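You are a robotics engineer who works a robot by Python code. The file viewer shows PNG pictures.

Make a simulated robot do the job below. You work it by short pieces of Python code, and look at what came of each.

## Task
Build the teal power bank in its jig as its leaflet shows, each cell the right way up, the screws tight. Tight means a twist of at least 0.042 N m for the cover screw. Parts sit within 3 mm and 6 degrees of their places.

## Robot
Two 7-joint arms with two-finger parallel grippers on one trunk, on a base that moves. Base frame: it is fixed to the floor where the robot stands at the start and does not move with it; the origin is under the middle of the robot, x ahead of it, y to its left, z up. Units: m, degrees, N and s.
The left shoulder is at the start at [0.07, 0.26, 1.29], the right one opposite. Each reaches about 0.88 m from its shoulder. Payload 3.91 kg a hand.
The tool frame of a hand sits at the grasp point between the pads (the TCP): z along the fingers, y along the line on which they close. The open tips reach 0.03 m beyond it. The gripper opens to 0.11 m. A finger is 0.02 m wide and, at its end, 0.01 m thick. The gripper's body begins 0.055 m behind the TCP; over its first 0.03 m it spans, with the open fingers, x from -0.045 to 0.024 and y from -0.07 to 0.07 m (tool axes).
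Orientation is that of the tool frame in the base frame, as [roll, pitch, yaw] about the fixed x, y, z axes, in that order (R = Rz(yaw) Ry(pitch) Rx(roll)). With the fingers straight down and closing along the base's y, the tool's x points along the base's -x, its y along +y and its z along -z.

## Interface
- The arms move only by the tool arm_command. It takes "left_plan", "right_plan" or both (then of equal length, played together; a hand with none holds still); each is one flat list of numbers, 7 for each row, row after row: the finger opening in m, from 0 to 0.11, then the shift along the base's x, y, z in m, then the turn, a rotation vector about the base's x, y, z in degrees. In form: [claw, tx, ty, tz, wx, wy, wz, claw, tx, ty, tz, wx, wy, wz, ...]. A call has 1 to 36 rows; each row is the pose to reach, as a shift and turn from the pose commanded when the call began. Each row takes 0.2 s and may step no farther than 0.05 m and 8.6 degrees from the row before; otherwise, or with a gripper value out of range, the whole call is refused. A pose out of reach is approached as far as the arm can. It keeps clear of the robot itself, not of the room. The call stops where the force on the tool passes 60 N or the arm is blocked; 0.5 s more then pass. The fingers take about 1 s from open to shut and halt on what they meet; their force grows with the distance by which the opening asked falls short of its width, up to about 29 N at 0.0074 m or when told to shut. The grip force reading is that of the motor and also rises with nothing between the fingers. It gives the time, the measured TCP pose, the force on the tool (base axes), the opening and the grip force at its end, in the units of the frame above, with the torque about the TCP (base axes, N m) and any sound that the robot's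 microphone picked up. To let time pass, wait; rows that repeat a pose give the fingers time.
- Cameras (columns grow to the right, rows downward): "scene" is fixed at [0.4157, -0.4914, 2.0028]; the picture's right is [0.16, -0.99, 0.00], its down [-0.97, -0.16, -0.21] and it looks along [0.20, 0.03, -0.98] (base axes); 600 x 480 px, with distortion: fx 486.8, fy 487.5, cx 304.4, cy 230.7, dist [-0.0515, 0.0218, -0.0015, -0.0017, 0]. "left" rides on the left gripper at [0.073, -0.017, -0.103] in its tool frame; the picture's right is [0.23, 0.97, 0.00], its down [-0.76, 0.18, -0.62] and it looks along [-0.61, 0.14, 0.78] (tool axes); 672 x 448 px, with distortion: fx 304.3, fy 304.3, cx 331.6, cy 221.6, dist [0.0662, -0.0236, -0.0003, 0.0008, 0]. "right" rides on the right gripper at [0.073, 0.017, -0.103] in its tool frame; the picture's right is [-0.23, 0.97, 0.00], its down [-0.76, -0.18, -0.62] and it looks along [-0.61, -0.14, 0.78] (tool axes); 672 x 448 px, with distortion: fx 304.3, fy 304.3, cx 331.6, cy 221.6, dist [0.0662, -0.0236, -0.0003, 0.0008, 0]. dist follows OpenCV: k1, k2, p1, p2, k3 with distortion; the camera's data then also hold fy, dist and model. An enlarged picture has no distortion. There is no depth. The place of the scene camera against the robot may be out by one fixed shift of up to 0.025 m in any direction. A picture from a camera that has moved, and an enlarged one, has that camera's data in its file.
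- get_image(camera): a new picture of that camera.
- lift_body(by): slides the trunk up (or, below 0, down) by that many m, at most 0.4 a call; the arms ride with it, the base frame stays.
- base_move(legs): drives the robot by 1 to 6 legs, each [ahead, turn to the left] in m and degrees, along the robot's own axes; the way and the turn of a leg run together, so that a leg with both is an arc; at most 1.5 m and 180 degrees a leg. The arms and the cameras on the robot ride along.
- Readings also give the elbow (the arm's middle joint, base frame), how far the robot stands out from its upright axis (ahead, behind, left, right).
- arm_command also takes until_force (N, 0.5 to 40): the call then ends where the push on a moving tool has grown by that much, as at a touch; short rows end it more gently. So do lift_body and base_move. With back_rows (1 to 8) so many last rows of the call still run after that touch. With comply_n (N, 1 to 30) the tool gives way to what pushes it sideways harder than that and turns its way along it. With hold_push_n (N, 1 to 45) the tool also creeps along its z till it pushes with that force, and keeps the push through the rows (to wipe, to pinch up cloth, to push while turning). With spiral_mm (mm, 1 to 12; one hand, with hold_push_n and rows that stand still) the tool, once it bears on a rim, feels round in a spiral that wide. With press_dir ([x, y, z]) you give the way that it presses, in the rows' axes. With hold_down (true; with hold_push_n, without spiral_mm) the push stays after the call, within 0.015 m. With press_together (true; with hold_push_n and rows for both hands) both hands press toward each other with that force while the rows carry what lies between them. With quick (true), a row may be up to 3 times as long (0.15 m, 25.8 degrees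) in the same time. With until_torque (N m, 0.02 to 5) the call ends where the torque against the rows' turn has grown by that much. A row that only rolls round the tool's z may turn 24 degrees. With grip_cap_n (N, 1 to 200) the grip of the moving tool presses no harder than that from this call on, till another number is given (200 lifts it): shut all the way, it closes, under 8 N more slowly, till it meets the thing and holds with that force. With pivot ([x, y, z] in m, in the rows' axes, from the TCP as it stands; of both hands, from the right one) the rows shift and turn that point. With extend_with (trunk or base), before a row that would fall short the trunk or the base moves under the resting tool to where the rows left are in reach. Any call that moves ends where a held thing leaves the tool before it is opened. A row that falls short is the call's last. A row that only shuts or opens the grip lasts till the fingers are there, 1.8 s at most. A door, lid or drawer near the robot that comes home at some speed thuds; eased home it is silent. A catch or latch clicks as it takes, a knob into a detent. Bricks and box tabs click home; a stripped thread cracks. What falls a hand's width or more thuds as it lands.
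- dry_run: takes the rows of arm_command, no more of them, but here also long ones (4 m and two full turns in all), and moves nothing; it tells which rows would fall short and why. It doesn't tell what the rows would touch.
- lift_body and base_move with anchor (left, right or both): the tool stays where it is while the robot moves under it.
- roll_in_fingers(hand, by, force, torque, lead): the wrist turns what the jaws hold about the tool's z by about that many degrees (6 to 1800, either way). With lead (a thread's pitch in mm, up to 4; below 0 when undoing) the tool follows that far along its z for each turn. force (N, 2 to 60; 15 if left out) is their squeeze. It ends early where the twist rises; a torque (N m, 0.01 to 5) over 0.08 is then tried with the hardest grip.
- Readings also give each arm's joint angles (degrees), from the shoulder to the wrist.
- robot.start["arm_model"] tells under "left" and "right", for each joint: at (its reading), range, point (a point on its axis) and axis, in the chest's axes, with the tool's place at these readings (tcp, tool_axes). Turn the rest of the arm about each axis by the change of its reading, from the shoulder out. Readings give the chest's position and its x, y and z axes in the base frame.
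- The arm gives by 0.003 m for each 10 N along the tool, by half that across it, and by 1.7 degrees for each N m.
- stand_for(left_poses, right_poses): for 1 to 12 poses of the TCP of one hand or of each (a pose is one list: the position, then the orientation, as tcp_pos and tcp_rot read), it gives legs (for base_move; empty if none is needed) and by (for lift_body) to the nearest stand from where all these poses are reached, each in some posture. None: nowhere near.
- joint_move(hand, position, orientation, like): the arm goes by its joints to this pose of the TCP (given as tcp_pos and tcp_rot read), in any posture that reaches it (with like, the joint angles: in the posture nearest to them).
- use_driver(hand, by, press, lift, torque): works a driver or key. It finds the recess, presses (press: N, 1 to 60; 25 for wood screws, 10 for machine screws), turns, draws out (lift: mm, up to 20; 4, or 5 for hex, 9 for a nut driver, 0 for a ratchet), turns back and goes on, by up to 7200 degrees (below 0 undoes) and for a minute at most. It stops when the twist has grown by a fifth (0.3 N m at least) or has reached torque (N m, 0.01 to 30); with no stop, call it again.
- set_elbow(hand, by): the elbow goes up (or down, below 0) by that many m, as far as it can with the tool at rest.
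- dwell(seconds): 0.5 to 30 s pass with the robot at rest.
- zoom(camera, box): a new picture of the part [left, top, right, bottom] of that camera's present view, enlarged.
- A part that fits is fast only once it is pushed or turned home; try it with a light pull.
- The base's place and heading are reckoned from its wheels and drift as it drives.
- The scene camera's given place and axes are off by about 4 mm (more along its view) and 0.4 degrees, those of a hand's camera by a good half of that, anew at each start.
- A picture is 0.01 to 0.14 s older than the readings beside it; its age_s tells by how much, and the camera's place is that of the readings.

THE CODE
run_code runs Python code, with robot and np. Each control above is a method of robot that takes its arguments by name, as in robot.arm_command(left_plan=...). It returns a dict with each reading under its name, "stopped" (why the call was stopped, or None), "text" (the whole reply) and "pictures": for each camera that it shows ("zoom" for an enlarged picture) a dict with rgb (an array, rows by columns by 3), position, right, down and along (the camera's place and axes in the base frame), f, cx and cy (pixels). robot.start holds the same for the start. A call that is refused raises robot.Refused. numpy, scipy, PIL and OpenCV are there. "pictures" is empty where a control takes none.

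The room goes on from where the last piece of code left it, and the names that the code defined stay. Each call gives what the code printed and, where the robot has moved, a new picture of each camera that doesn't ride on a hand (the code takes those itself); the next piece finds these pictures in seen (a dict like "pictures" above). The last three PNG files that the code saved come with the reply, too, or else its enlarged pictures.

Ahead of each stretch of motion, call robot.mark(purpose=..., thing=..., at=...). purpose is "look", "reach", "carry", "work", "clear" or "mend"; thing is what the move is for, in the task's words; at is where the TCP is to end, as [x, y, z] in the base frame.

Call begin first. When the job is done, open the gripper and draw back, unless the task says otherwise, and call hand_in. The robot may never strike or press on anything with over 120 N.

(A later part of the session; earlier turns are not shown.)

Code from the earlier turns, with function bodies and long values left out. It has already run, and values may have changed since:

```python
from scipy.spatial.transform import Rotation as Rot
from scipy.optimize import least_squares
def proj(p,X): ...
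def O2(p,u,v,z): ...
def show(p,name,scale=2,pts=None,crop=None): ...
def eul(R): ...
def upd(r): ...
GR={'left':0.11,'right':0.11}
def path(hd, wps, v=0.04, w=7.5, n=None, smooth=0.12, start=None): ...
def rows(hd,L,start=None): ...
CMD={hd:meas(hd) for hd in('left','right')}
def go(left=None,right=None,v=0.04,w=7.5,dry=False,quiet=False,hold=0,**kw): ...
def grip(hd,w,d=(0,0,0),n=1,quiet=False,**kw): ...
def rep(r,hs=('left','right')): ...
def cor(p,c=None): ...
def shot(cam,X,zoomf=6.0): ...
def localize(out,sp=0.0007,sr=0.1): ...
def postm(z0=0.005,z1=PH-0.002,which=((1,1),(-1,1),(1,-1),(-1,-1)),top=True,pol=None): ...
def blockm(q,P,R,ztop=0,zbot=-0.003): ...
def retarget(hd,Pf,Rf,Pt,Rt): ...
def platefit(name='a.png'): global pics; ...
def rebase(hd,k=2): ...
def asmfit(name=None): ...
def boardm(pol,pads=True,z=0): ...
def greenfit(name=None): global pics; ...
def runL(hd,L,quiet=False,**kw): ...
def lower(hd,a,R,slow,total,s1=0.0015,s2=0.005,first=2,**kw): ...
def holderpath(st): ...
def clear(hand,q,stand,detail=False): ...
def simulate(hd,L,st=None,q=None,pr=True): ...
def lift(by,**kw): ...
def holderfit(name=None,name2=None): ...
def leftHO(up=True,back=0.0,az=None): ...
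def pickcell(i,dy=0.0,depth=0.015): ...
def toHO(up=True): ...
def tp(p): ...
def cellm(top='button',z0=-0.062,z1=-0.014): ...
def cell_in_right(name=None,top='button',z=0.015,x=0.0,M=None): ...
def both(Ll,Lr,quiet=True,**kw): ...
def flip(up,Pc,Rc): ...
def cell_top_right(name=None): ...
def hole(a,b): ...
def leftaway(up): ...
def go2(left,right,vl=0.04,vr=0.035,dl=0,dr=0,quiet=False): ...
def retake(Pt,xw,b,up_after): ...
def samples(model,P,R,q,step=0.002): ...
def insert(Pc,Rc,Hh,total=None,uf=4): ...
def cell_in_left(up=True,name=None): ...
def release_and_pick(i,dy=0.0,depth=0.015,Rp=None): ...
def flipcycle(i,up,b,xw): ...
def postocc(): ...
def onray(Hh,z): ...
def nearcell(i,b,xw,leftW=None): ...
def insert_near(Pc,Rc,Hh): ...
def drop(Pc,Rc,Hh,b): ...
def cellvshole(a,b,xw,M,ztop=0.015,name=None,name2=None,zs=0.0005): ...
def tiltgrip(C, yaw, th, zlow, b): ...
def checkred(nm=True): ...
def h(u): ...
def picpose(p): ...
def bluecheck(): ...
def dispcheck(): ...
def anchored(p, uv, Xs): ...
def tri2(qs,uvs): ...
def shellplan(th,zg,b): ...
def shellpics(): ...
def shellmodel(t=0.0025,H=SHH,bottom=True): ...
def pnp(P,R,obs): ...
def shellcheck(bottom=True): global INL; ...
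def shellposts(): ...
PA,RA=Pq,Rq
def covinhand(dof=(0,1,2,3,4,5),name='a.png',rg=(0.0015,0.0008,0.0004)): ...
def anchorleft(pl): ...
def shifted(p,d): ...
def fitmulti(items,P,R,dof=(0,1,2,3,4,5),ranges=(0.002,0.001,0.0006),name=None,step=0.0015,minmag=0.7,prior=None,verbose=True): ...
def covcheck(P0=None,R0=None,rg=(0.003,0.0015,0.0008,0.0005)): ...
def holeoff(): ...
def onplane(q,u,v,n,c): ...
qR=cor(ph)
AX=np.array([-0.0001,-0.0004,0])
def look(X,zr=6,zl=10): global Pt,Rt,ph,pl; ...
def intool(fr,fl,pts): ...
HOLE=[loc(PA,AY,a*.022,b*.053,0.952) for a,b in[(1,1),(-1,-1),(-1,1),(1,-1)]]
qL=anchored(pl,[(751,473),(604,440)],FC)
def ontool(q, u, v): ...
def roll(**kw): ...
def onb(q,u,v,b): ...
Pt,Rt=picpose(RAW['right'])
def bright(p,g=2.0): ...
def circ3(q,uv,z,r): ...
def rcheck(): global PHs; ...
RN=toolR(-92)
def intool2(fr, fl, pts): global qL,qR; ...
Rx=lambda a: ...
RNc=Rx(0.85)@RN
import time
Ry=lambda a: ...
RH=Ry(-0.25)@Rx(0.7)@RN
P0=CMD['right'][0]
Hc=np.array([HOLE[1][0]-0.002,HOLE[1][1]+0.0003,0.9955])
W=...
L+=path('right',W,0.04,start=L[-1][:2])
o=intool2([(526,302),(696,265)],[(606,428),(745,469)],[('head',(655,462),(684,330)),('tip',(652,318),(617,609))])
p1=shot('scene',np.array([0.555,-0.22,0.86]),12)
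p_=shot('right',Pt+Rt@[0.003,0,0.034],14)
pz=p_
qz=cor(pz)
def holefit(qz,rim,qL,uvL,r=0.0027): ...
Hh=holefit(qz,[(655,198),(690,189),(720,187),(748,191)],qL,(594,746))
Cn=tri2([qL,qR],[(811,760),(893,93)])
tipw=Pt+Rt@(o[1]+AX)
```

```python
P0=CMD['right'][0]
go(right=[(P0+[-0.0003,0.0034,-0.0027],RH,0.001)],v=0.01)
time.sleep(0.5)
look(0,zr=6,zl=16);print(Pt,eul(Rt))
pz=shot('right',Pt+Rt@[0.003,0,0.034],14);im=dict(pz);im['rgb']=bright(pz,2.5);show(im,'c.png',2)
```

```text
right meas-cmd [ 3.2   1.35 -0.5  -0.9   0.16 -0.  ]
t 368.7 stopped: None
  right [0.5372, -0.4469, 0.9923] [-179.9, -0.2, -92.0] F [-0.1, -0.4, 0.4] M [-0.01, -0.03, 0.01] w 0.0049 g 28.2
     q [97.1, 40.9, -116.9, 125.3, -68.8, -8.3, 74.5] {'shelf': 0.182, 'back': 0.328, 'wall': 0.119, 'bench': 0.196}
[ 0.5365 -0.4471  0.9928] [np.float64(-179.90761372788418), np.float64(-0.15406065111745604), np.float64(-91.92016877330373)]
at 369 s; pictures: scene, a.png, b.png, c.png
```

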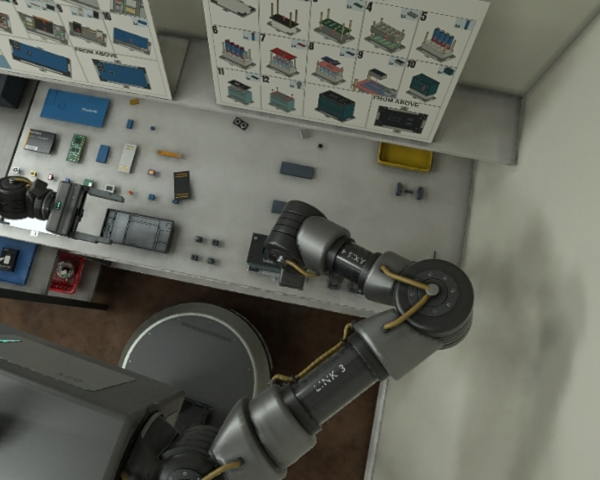

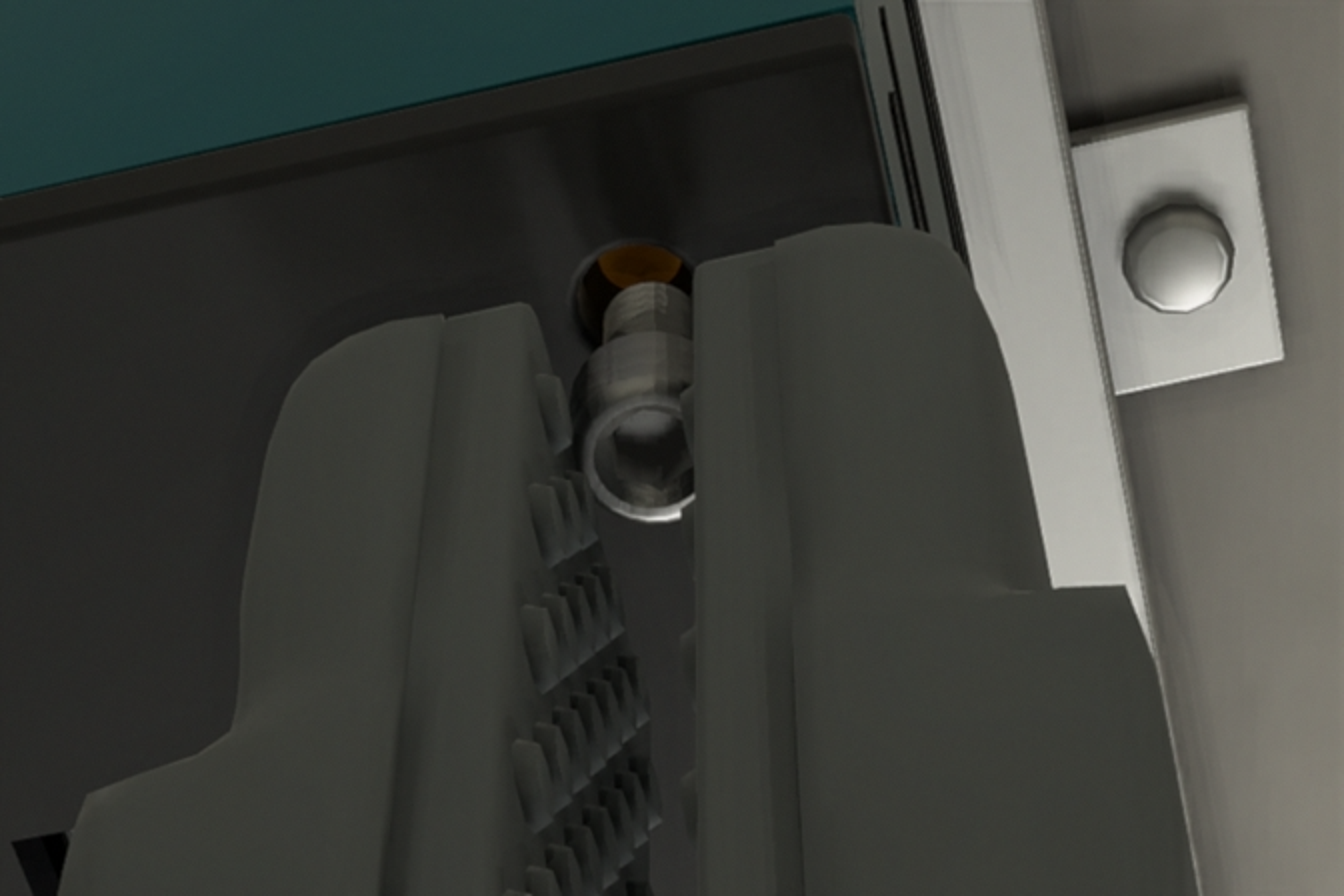

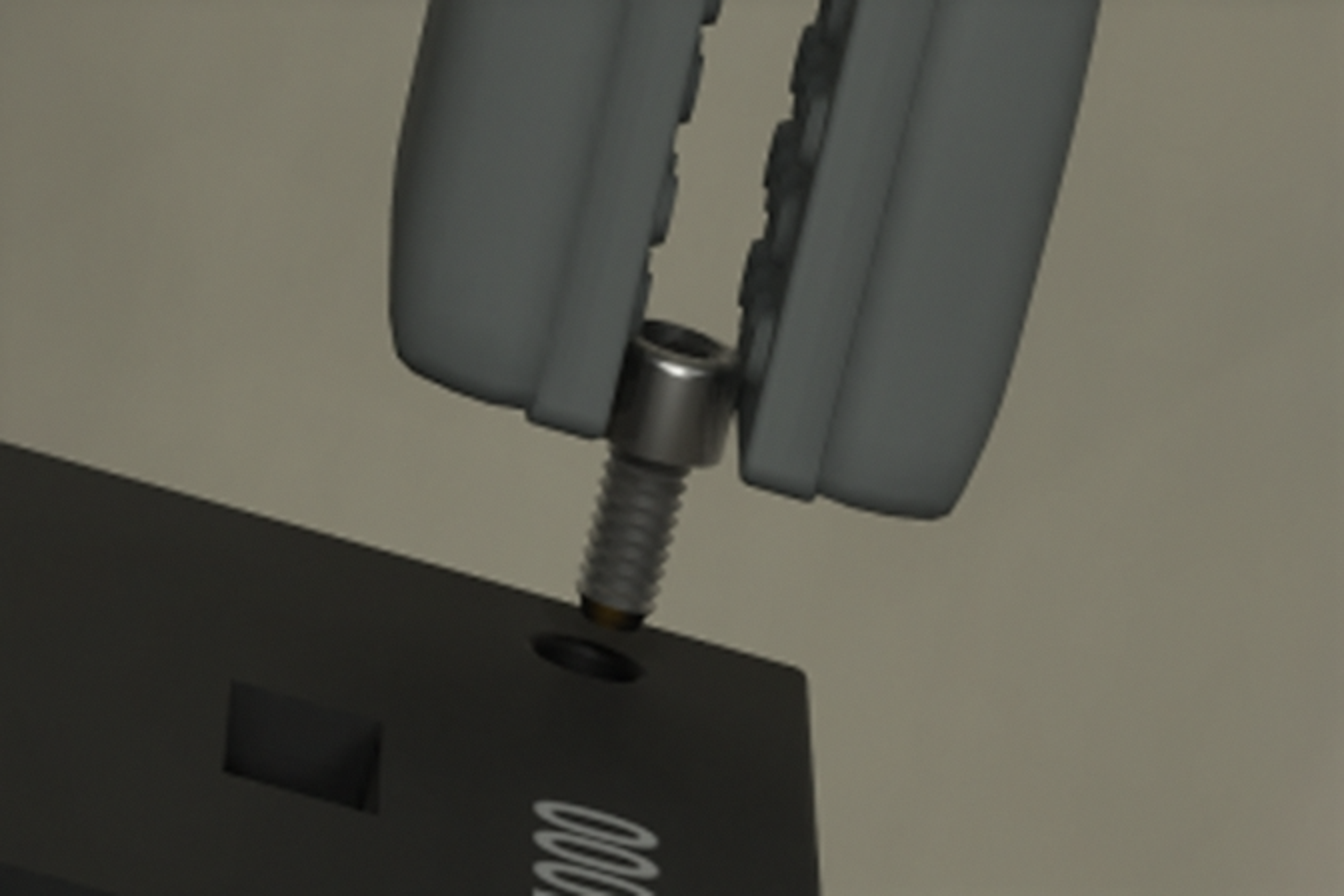

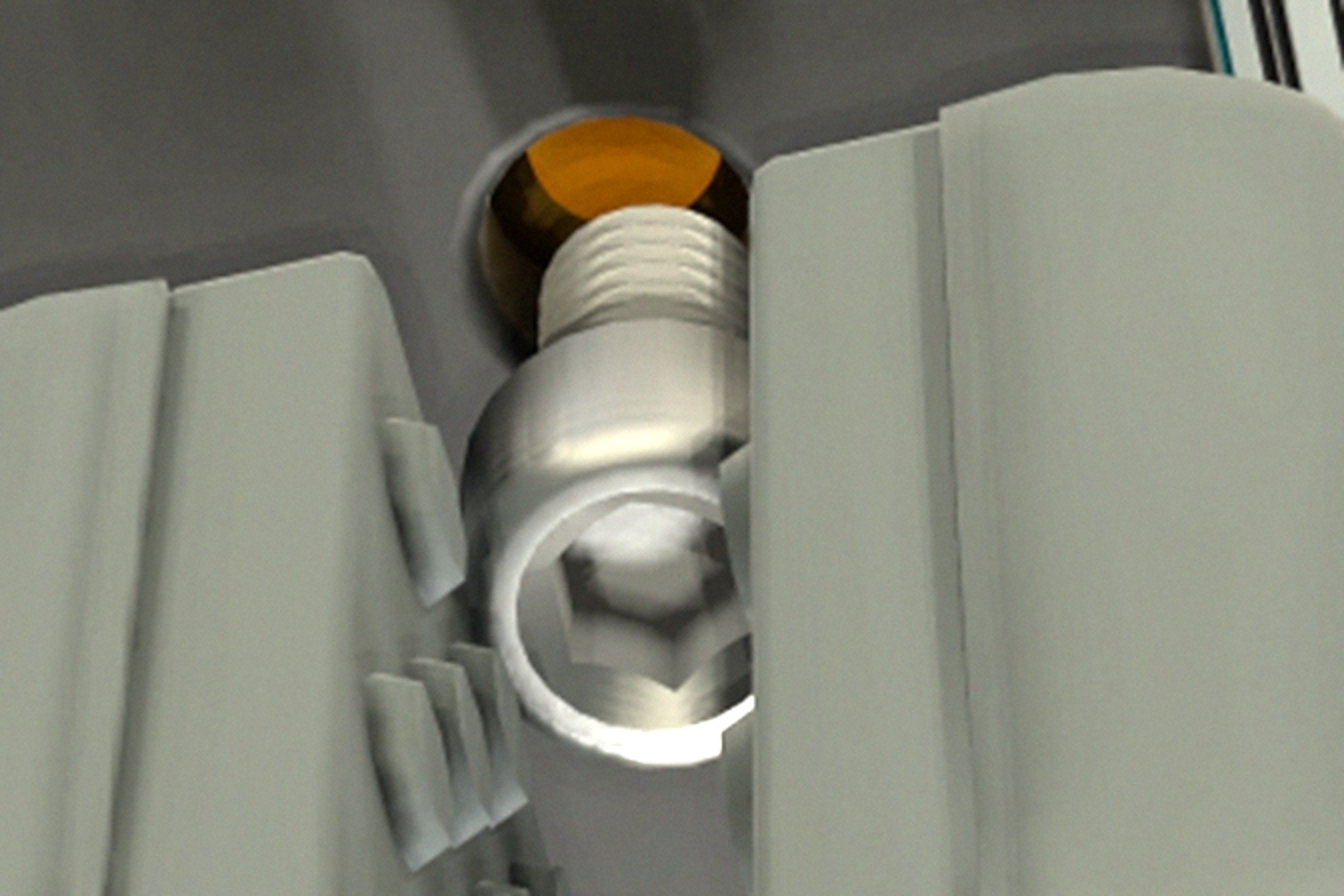

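```python
o=intool2([(526,302),(696,265)],[(602,438),(741,479)],[('head',(655,462),(681,340)),('tip',(652,316),(613,618))])
qz=cor(pz)
Hh=holefit(qz,[(456,235),(480,160),(540,116),(610,103),(690,118),(745,165)],qL,(587,658),r=0.0029)
print(Hh,(Rt.T@(Hh-Pt)-AX)*1e3)
B=circ3(qz,[(h(u),h(v)) for u,v in [(527,152),(548,192),(583,220),(690,207),(712,180),(721,152)]],Hh[2]-0.004,0.00172);print('bore',(Rt.T@(B-Pt)-AX)*1e3)
tipw=Pt+Rt@(o[1]+AX);print('tip',tipw,'move',(Hh-tipw)*1e3,(B-tipw)*1e3)
```

```text
corners [[9.96, -3.76, 29.8], [9.96, 2.91, 29.8]]
left shift [-0.19  6.65  0.  ]
head [ 3.17  0.09 28.09]
tip [ 3.66  0.04 39.6 ]
res [ 0.    0.1   0.04 -0.05 -0.02 -0.08 -0.07 -0.02]
[ 0.5375 -0.4507  0.9514] [ 3.5305 -0.6851 41.4328]
bore [ 3.6765 -0.5549 45.433 ]
tip [ 0.5368 -0.4508  0.9532] move [ 0.7332  0.1019 -1.8298] [ 0.6043 -0.0507 -5.8298]
at 369 s; pictures: none, as the robot has not moved
```

```python
P0=CMD['right'][0]
r=lower('right',P0+[0.0005,0,-0.0007],RH,0.0075,0.0075,s1=0.001,first=1,until_force=2.5)
time.sleep(0.5)
look(0,zr=6,zl=16);print(Pt,eul(Rt),CMD['right'][0])
```

```text
t 370.7 stopped: stopped in row 8 (right hand): the force on the tool changed by as much as was asked; the commanded pose now lies on the row's line, as far along as the tool got
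  right [0.5376, -0.4486, 0.9863] [180.0, -0.2, -92.0] F [-0.5, 0.0, -2.4] M [-0.01, 0.01, 0.01] w 0.0049 g 29.0
     q [96.2, 40.9, -117.0, 124.7, -68.4, -8.9, 73.9] {'shelf': 0.181, 'back': 0.327, 'wall': 0.118, 'bench': 0.19}
[ 0.5368 -0.4489  0.988 ] [np.float64(-179.9548605776666), np.float64(-0.0787146604526745), np.float64(-91.99550421836288)] [ 0.5345 -0.4482  0.9863]
at 371 s; pictures: scene, a.png, b.png
```

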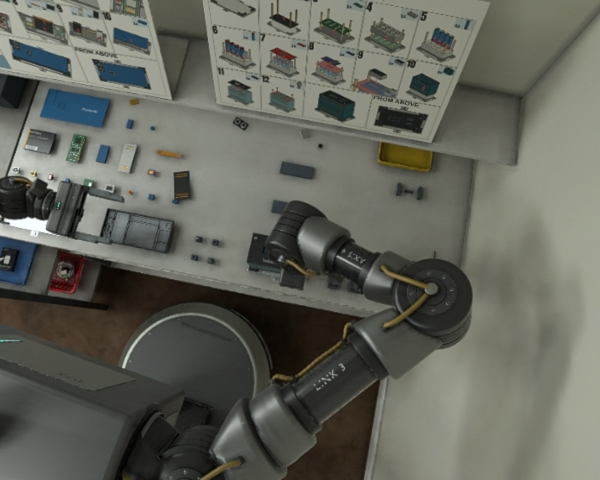

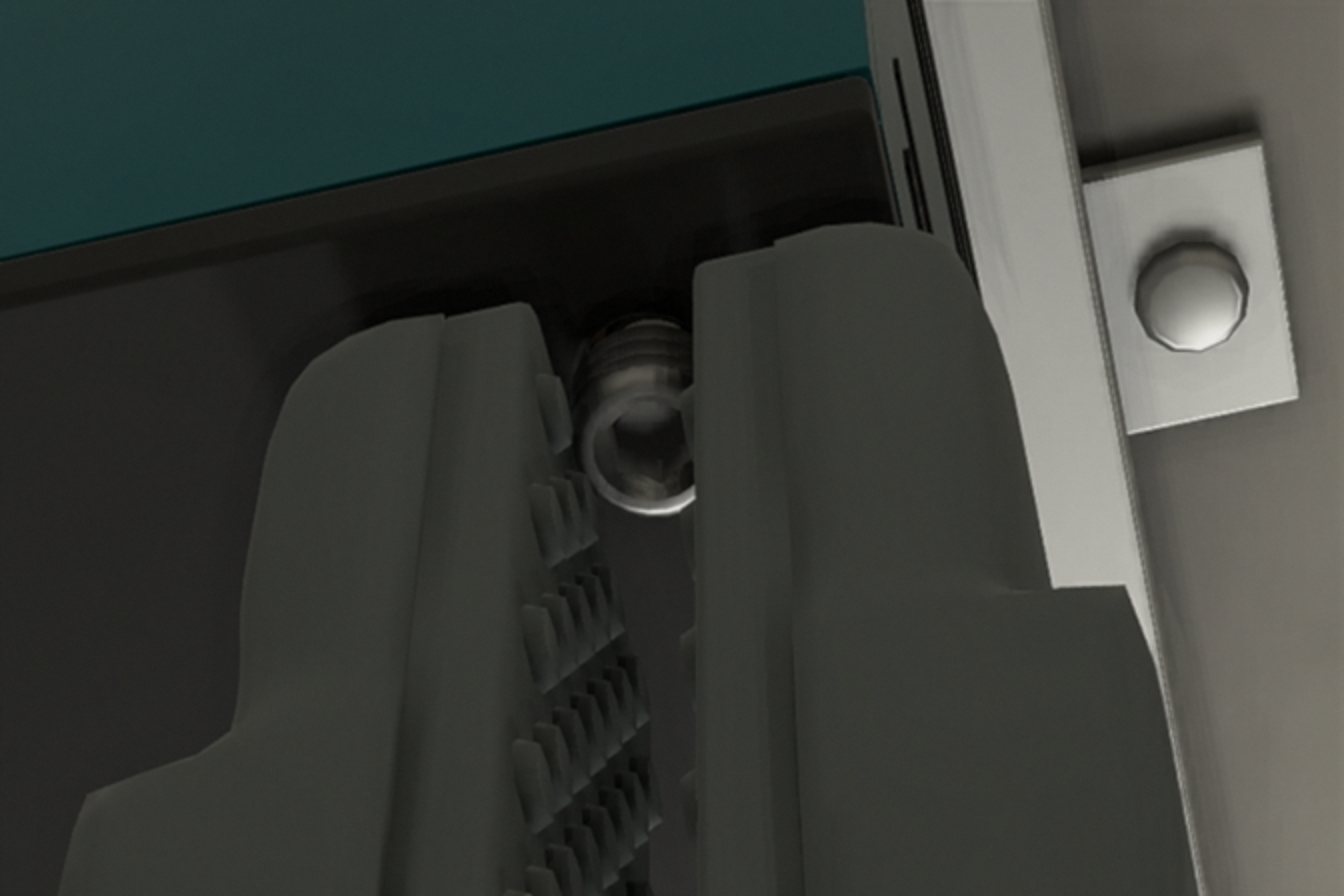

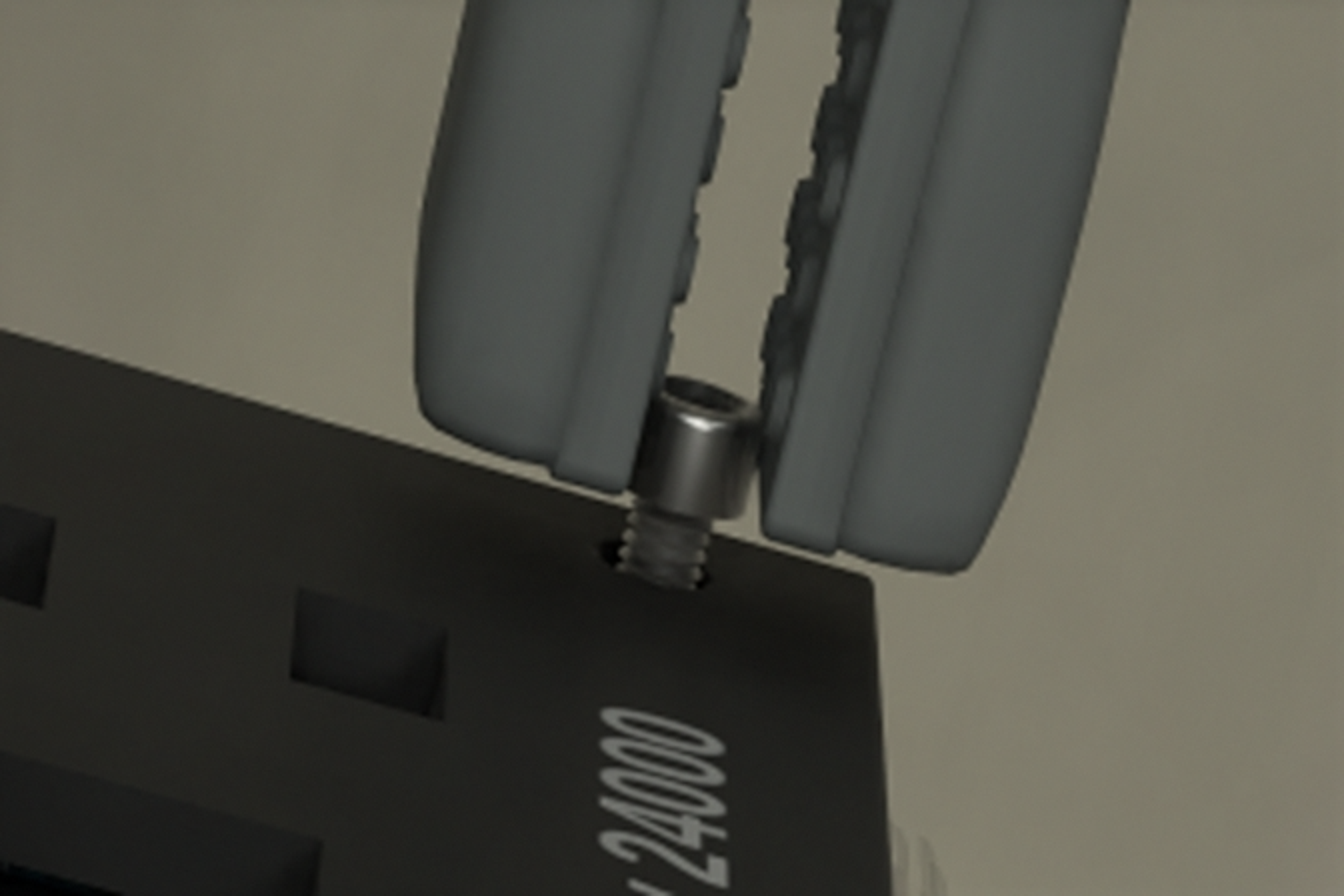

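```python
robot.mark(purpose='work',thing='cover screw',at=[0.5372,-0.4515,0.9857])
d=np.array([0.0,-0.0034,-0.0008])
r=upd(robot.arm_command(right_plan=[0.014,0,0,0,0,0,0, 0.014,*d,0,0,0]));GR['right']=0.014;CMD['right']=(CMD['right'][0]+d,CMD['right'][1]);rep(r,('right',))
time.sleep(0.5)
look(0,zr=6,zl=16);print(Pt,eul(Rt))
```

```text
t 371.7 stopped: None
  right [0.5385, -0.4515, 0.9863] [180.0, -0.1, -92.0] F [0.5, -0.6, 0.0] M [-0.01, 0.0, 0.01] w 0.0138 g 0.0
     q [96.2, 41.4, -117.1, 124.5, -68.4, -8.9, 73.2] {'shelf': 0.181, 'back': 0.327, 'wall': 0.117, 'bench': 0.19}
[ 0.5367 -0.4512  0.9857] [np.float64(-179.89276332465113), np.float64(-0.15130518570019455), np.float64(-92.03546456052088)]
at 372 s; pictures: scene, a.png, b.png
```

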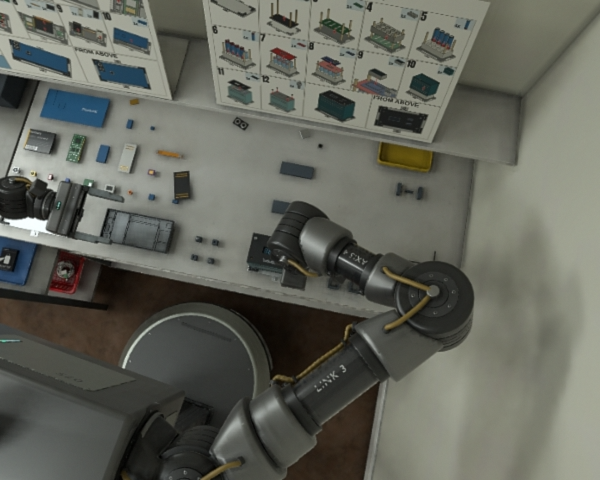

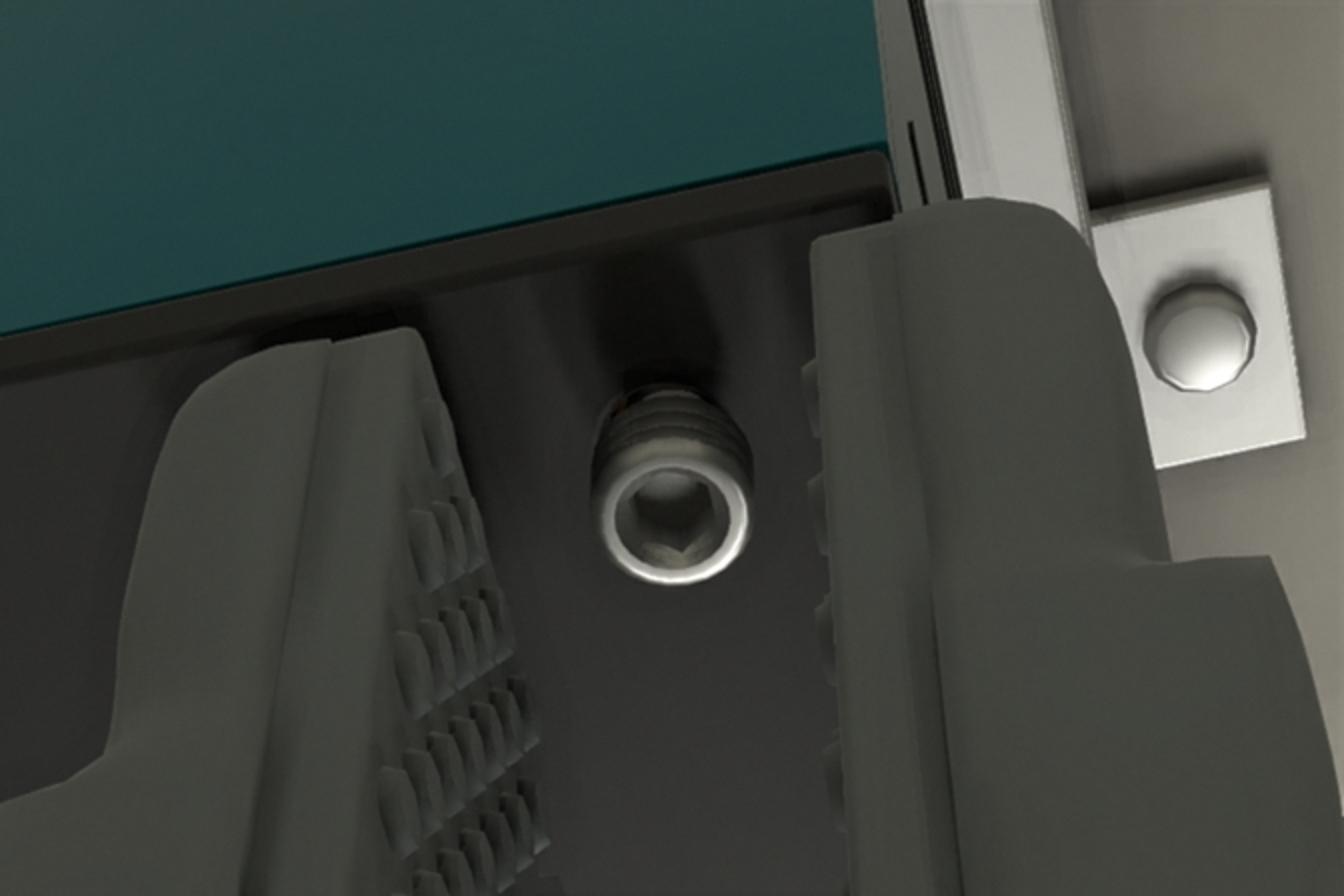

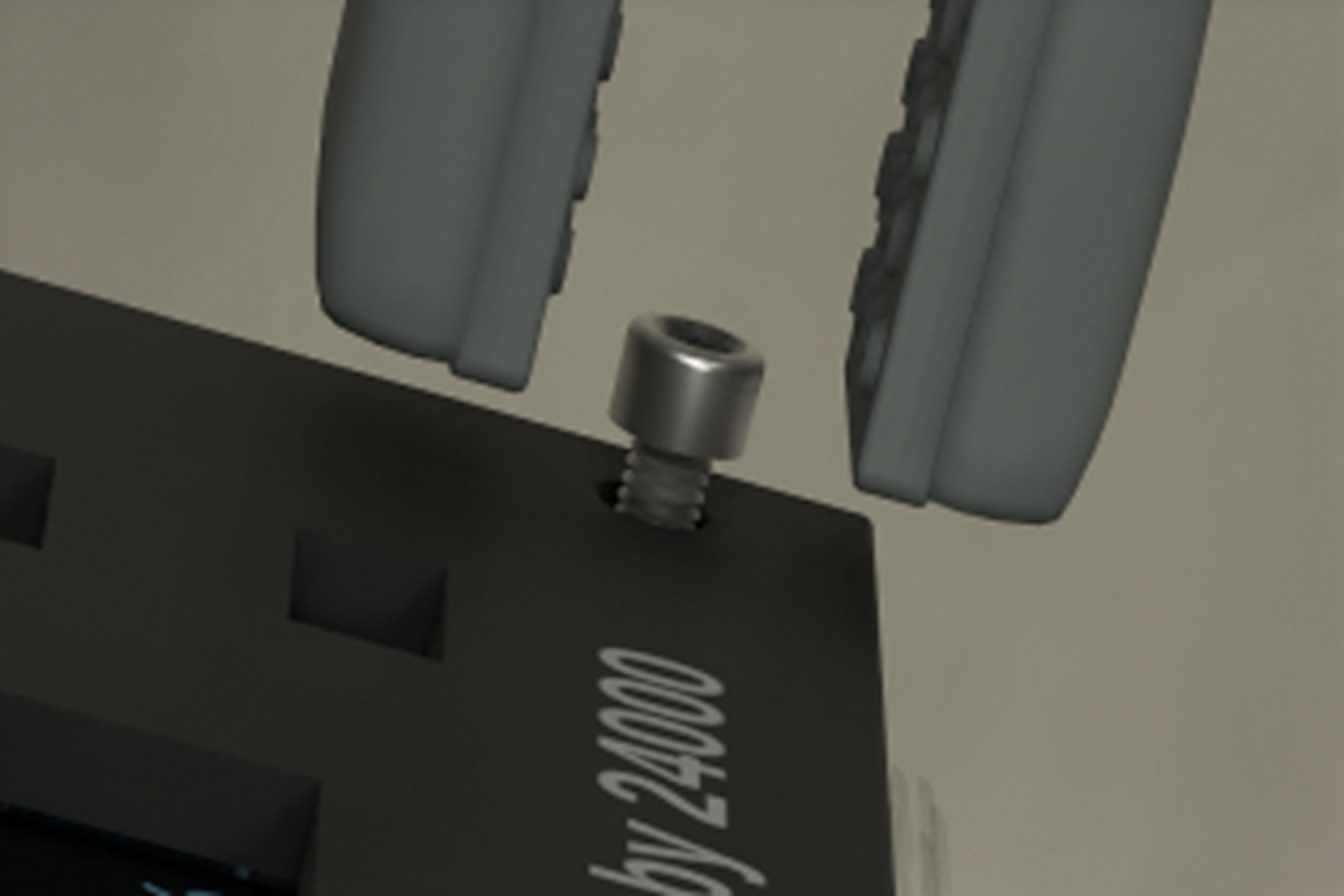

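```python
o=intool2([(414,328),(811,241)],[(524,391),(856,486)],[('head',(675,519),(701,336)),('corner',(896,193),(872,521))])
print('cover at hole', (Rt.T@(tri2([qL,qR],[(872,521),(896,193)])-Pt)-AX)*1e3)
```

```text
corners [[9.9, -8.21, 29.8], [9.91, 7.35, 29.8]]
left shift [1.74 7.56 0.  ]
head [ 0.52  0.16 28.14]
corner [ 8.65 10.82 35.32]
cover at hole [ 8.6469 10.8188 35.3241]
at 372 s; pictures: none, as the robot has not moved
```

```python
d=np.array([-0.0001,-0.0005,-0.0012])
r=grip('right',0.014,d=d)
time.sleep(0.5)
look(0,zr=6,zl=16);print(Pt,eul(Rt))
```

```text
t 372.1 stopped: None
  right [0.5372, -0.4517, 0.9855] [180.0, -0.2, -92.0] F [0.2, -0.6, -0.8] M [-0.01, -0.01, 0.0] w 0.0138 g 0.1
     q [96.1, 41.4, -117.1, 124.4, -68.3, -9.0, 73.1] {'shelf': 0.18, 'back': 0.326, 'wall': 0.118, 'bench': 0.189}
[ 0.5375 -0.4513  0.9851] [np.float64(-179.92781459774866), np.float64(-0.020644091484279658), np.float64(-92.08041610826113)]
at 372 s; pictures: scene, a.png, b.png
```

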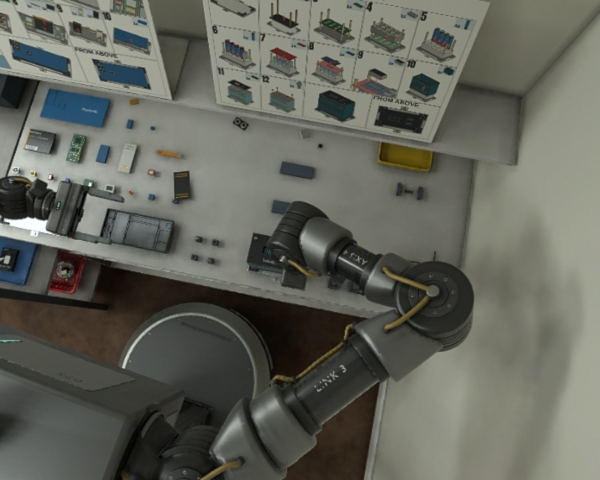

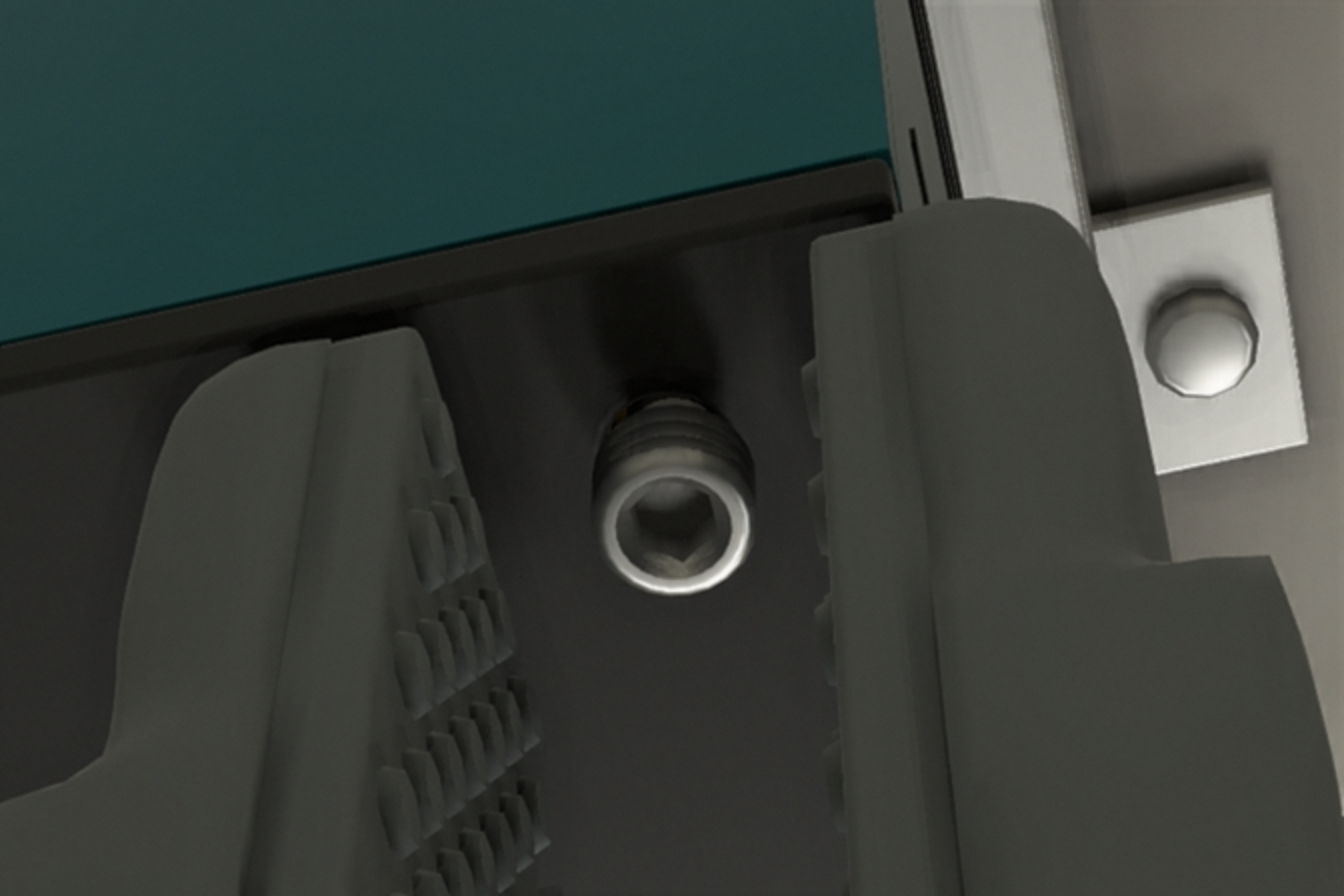

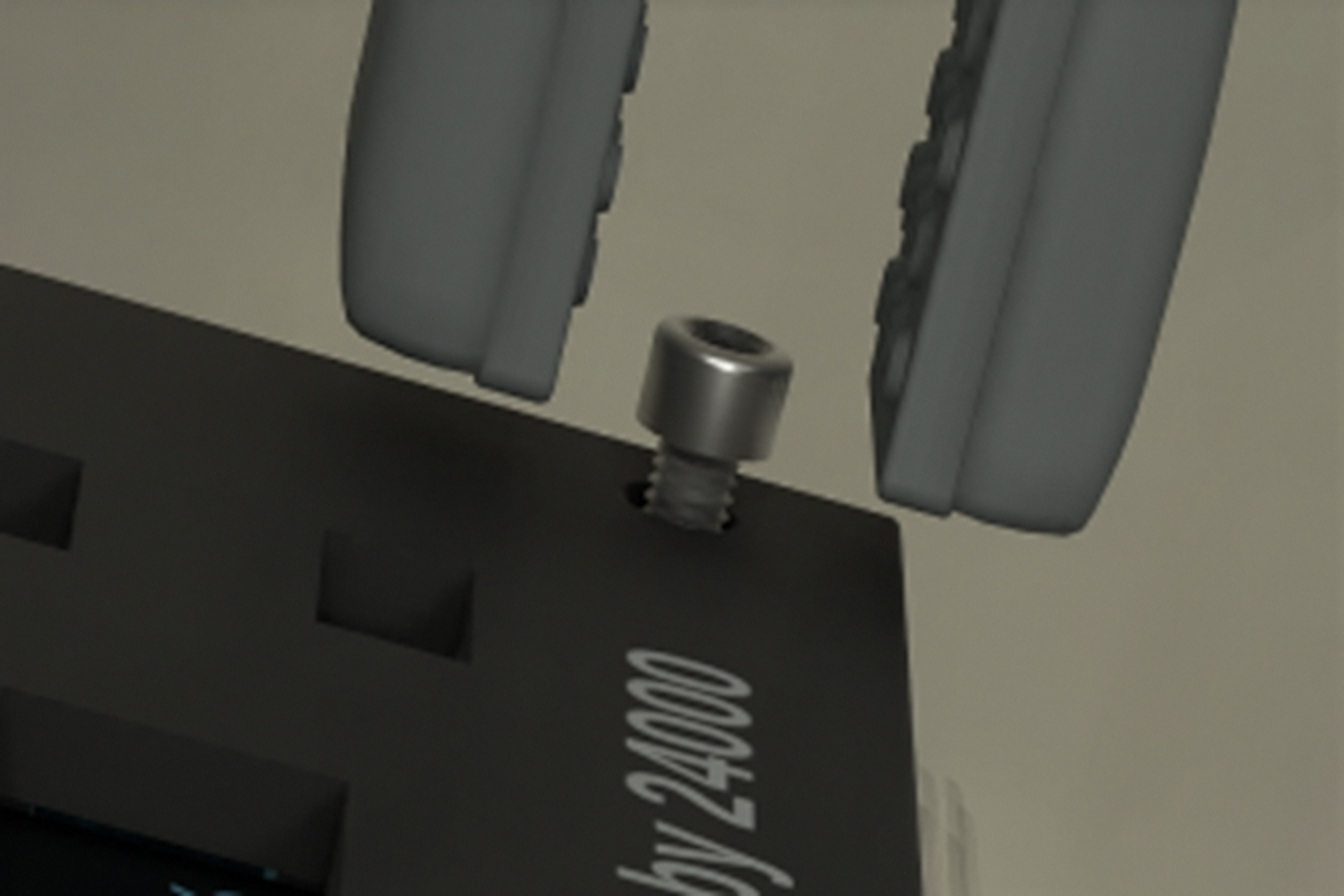

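```python
r=roll(by=1100,lead=0.6,torque=0.065)
time.sleep(0.5)
look(0,zr=6,zl=16);print(Pt,eul(Rt))
```

```text
t 433.9 stopped: None
  right [0.5371, -0.4528, 0.9848] [-179.7, -0.2, -112.7] F [-0.3, -0.7, 0.5] M [0.06, 0.0, -0.02] w 0.012 g 0.0
     q [82.4, 44.4, -96.0, 123.8, -83.8, -11.1, 92.6] {'shelf': 0.179, 'back': 0.325, 'wall': 0.106, 'bench': 0.188}
  > fingers rolled: 1100.0
  > strokes: 7
chest position: [0.1729, -0.1104, 1.3242] ['fingers rolled: 1100.0', 'strokes: 7']
[ 0.5376 -0.4522  0.9831] [np.float64(-179.74086108748105), np.float64(-0.1674273643343643), np.float64(-112.6844801718416)]
at 434 s; pictures: scene, a.png, b.png
```

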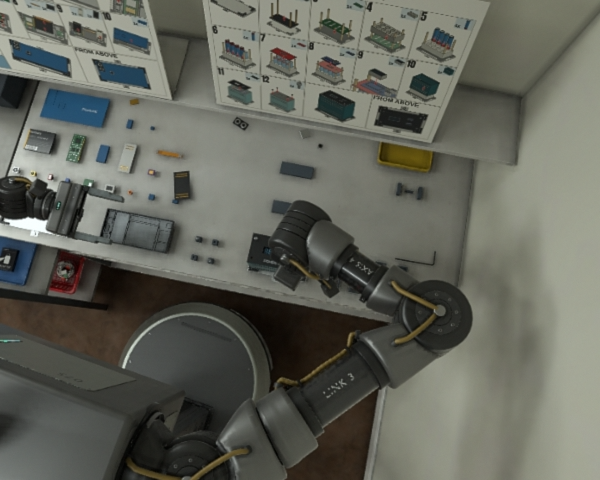

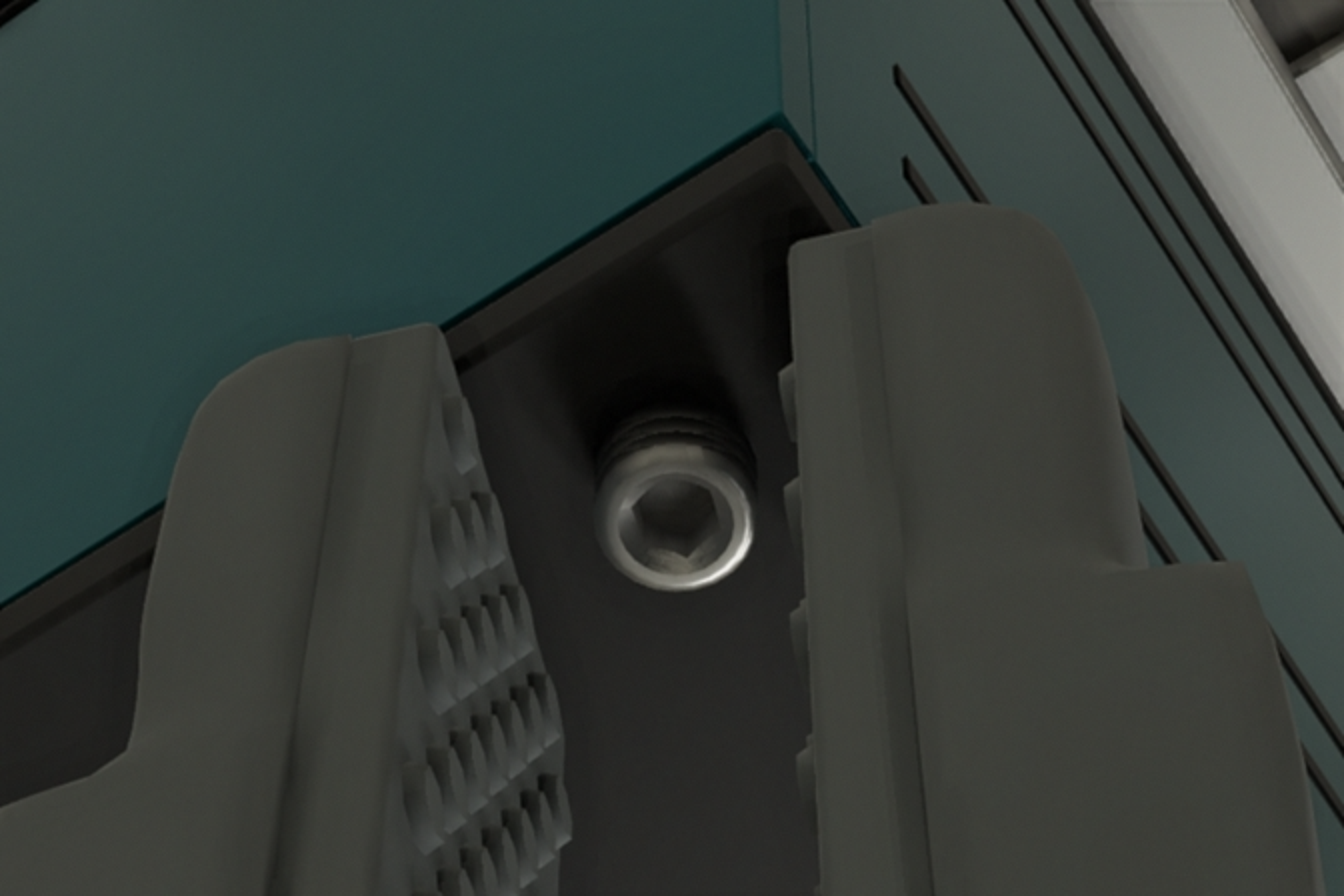

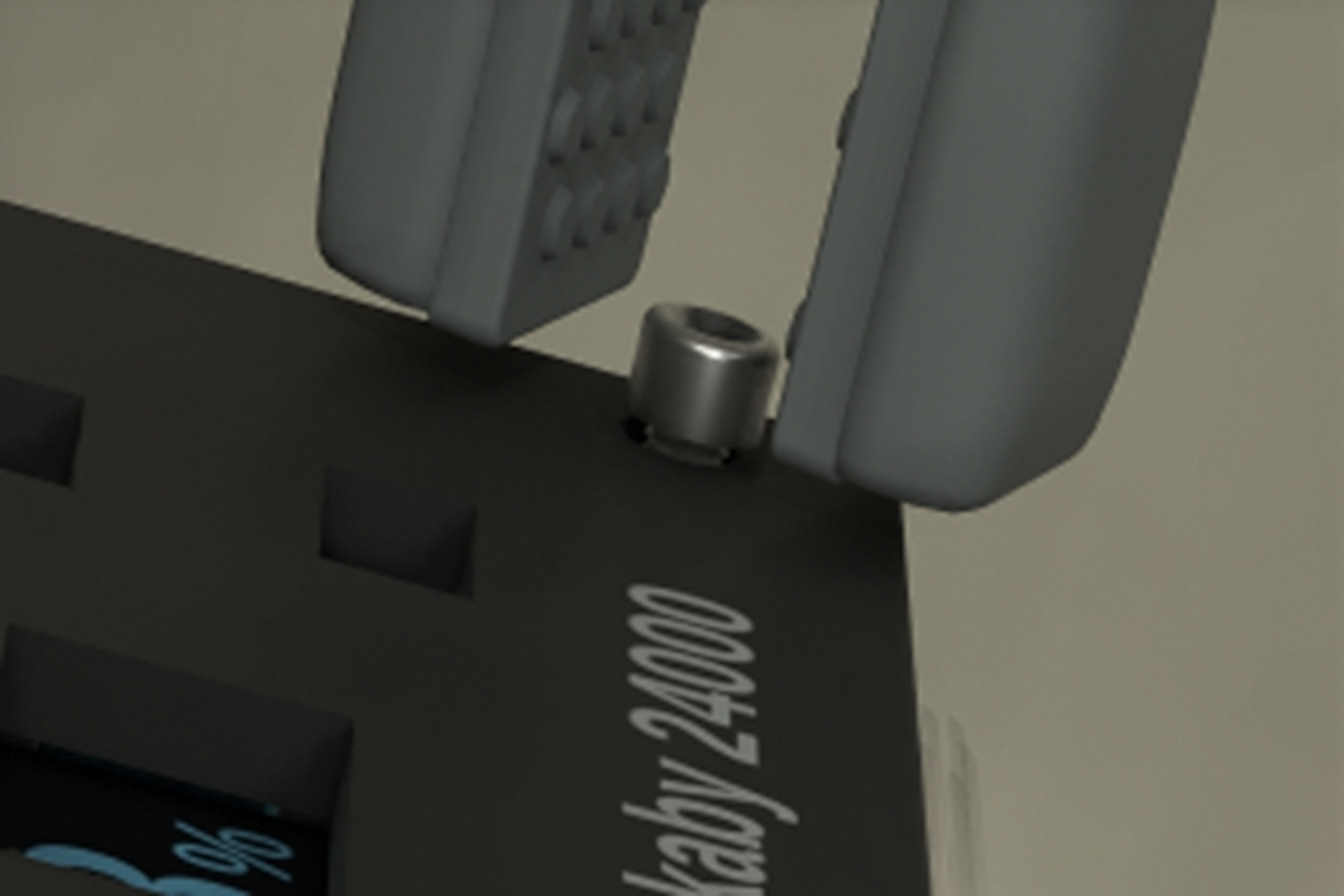

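```python
o=intool2([(440,323),(789,247)],[(500,347),(773,452)],[('head',(679,525),(715,326))])
Hd=Pt+Rt@(o[0]+AX);d_=O2(qL,682,443,0)-qL['position'];X=qL['position']+d_*(Hd[1]-qL['position'][1])/d_[1];print('head over cover',(Hd[2]-X[2])*1e3,'tips over cover',(Hd[2]-X[2]+o[0][2]-0.0298)*1e3)
```

```text
corners [[9.87, -7.19, 29.8], [9.86, 6.49, 29.8]]
left shift [2.79 9.84 0.  ]
head [ 0.07  0.11 28.3 ]
head over cover 4.905712077437507 tips over cover 3.4028429501125683
at 434 s; pictures: none, as the robot has not moved
```

```python
r=roll(by=660,lead=1.05,torque=0.065)
time.sleep(0.5)
look(0,zr=6,zl=16);print(Pt,eul(Rt))
```

```text
t 477.7 stopped: None
  right [0.5371, -0.4522, 0.9845] [-179.8, -0.1, -53.1] F [0.1, 0.2, -0.5] M [0.0, -0.03, -0.01] w 0.0118 g 0.0
     q [82.0, 44.6, -95.8, 123.6, -83.6, -11.2, 32.7] {'shelf': 0.179, 'back': 0.325, 'wall': 0.104, 'bench': 0.188}
  > fingers rolled: 660.0
  > strokes: 5
chest position: [0.1727, -0.111, 1.3256] ['fingers rolled: 660.0', 'strokes: 5']
[ 0.5363 -0.4532  0.9845] [np.float64(-179.79575932583413), np.float64(-0.004458469067066097), np.float64(-53.14606107827605)]
at 478 s; pictures: scene, a.png, b.png
```

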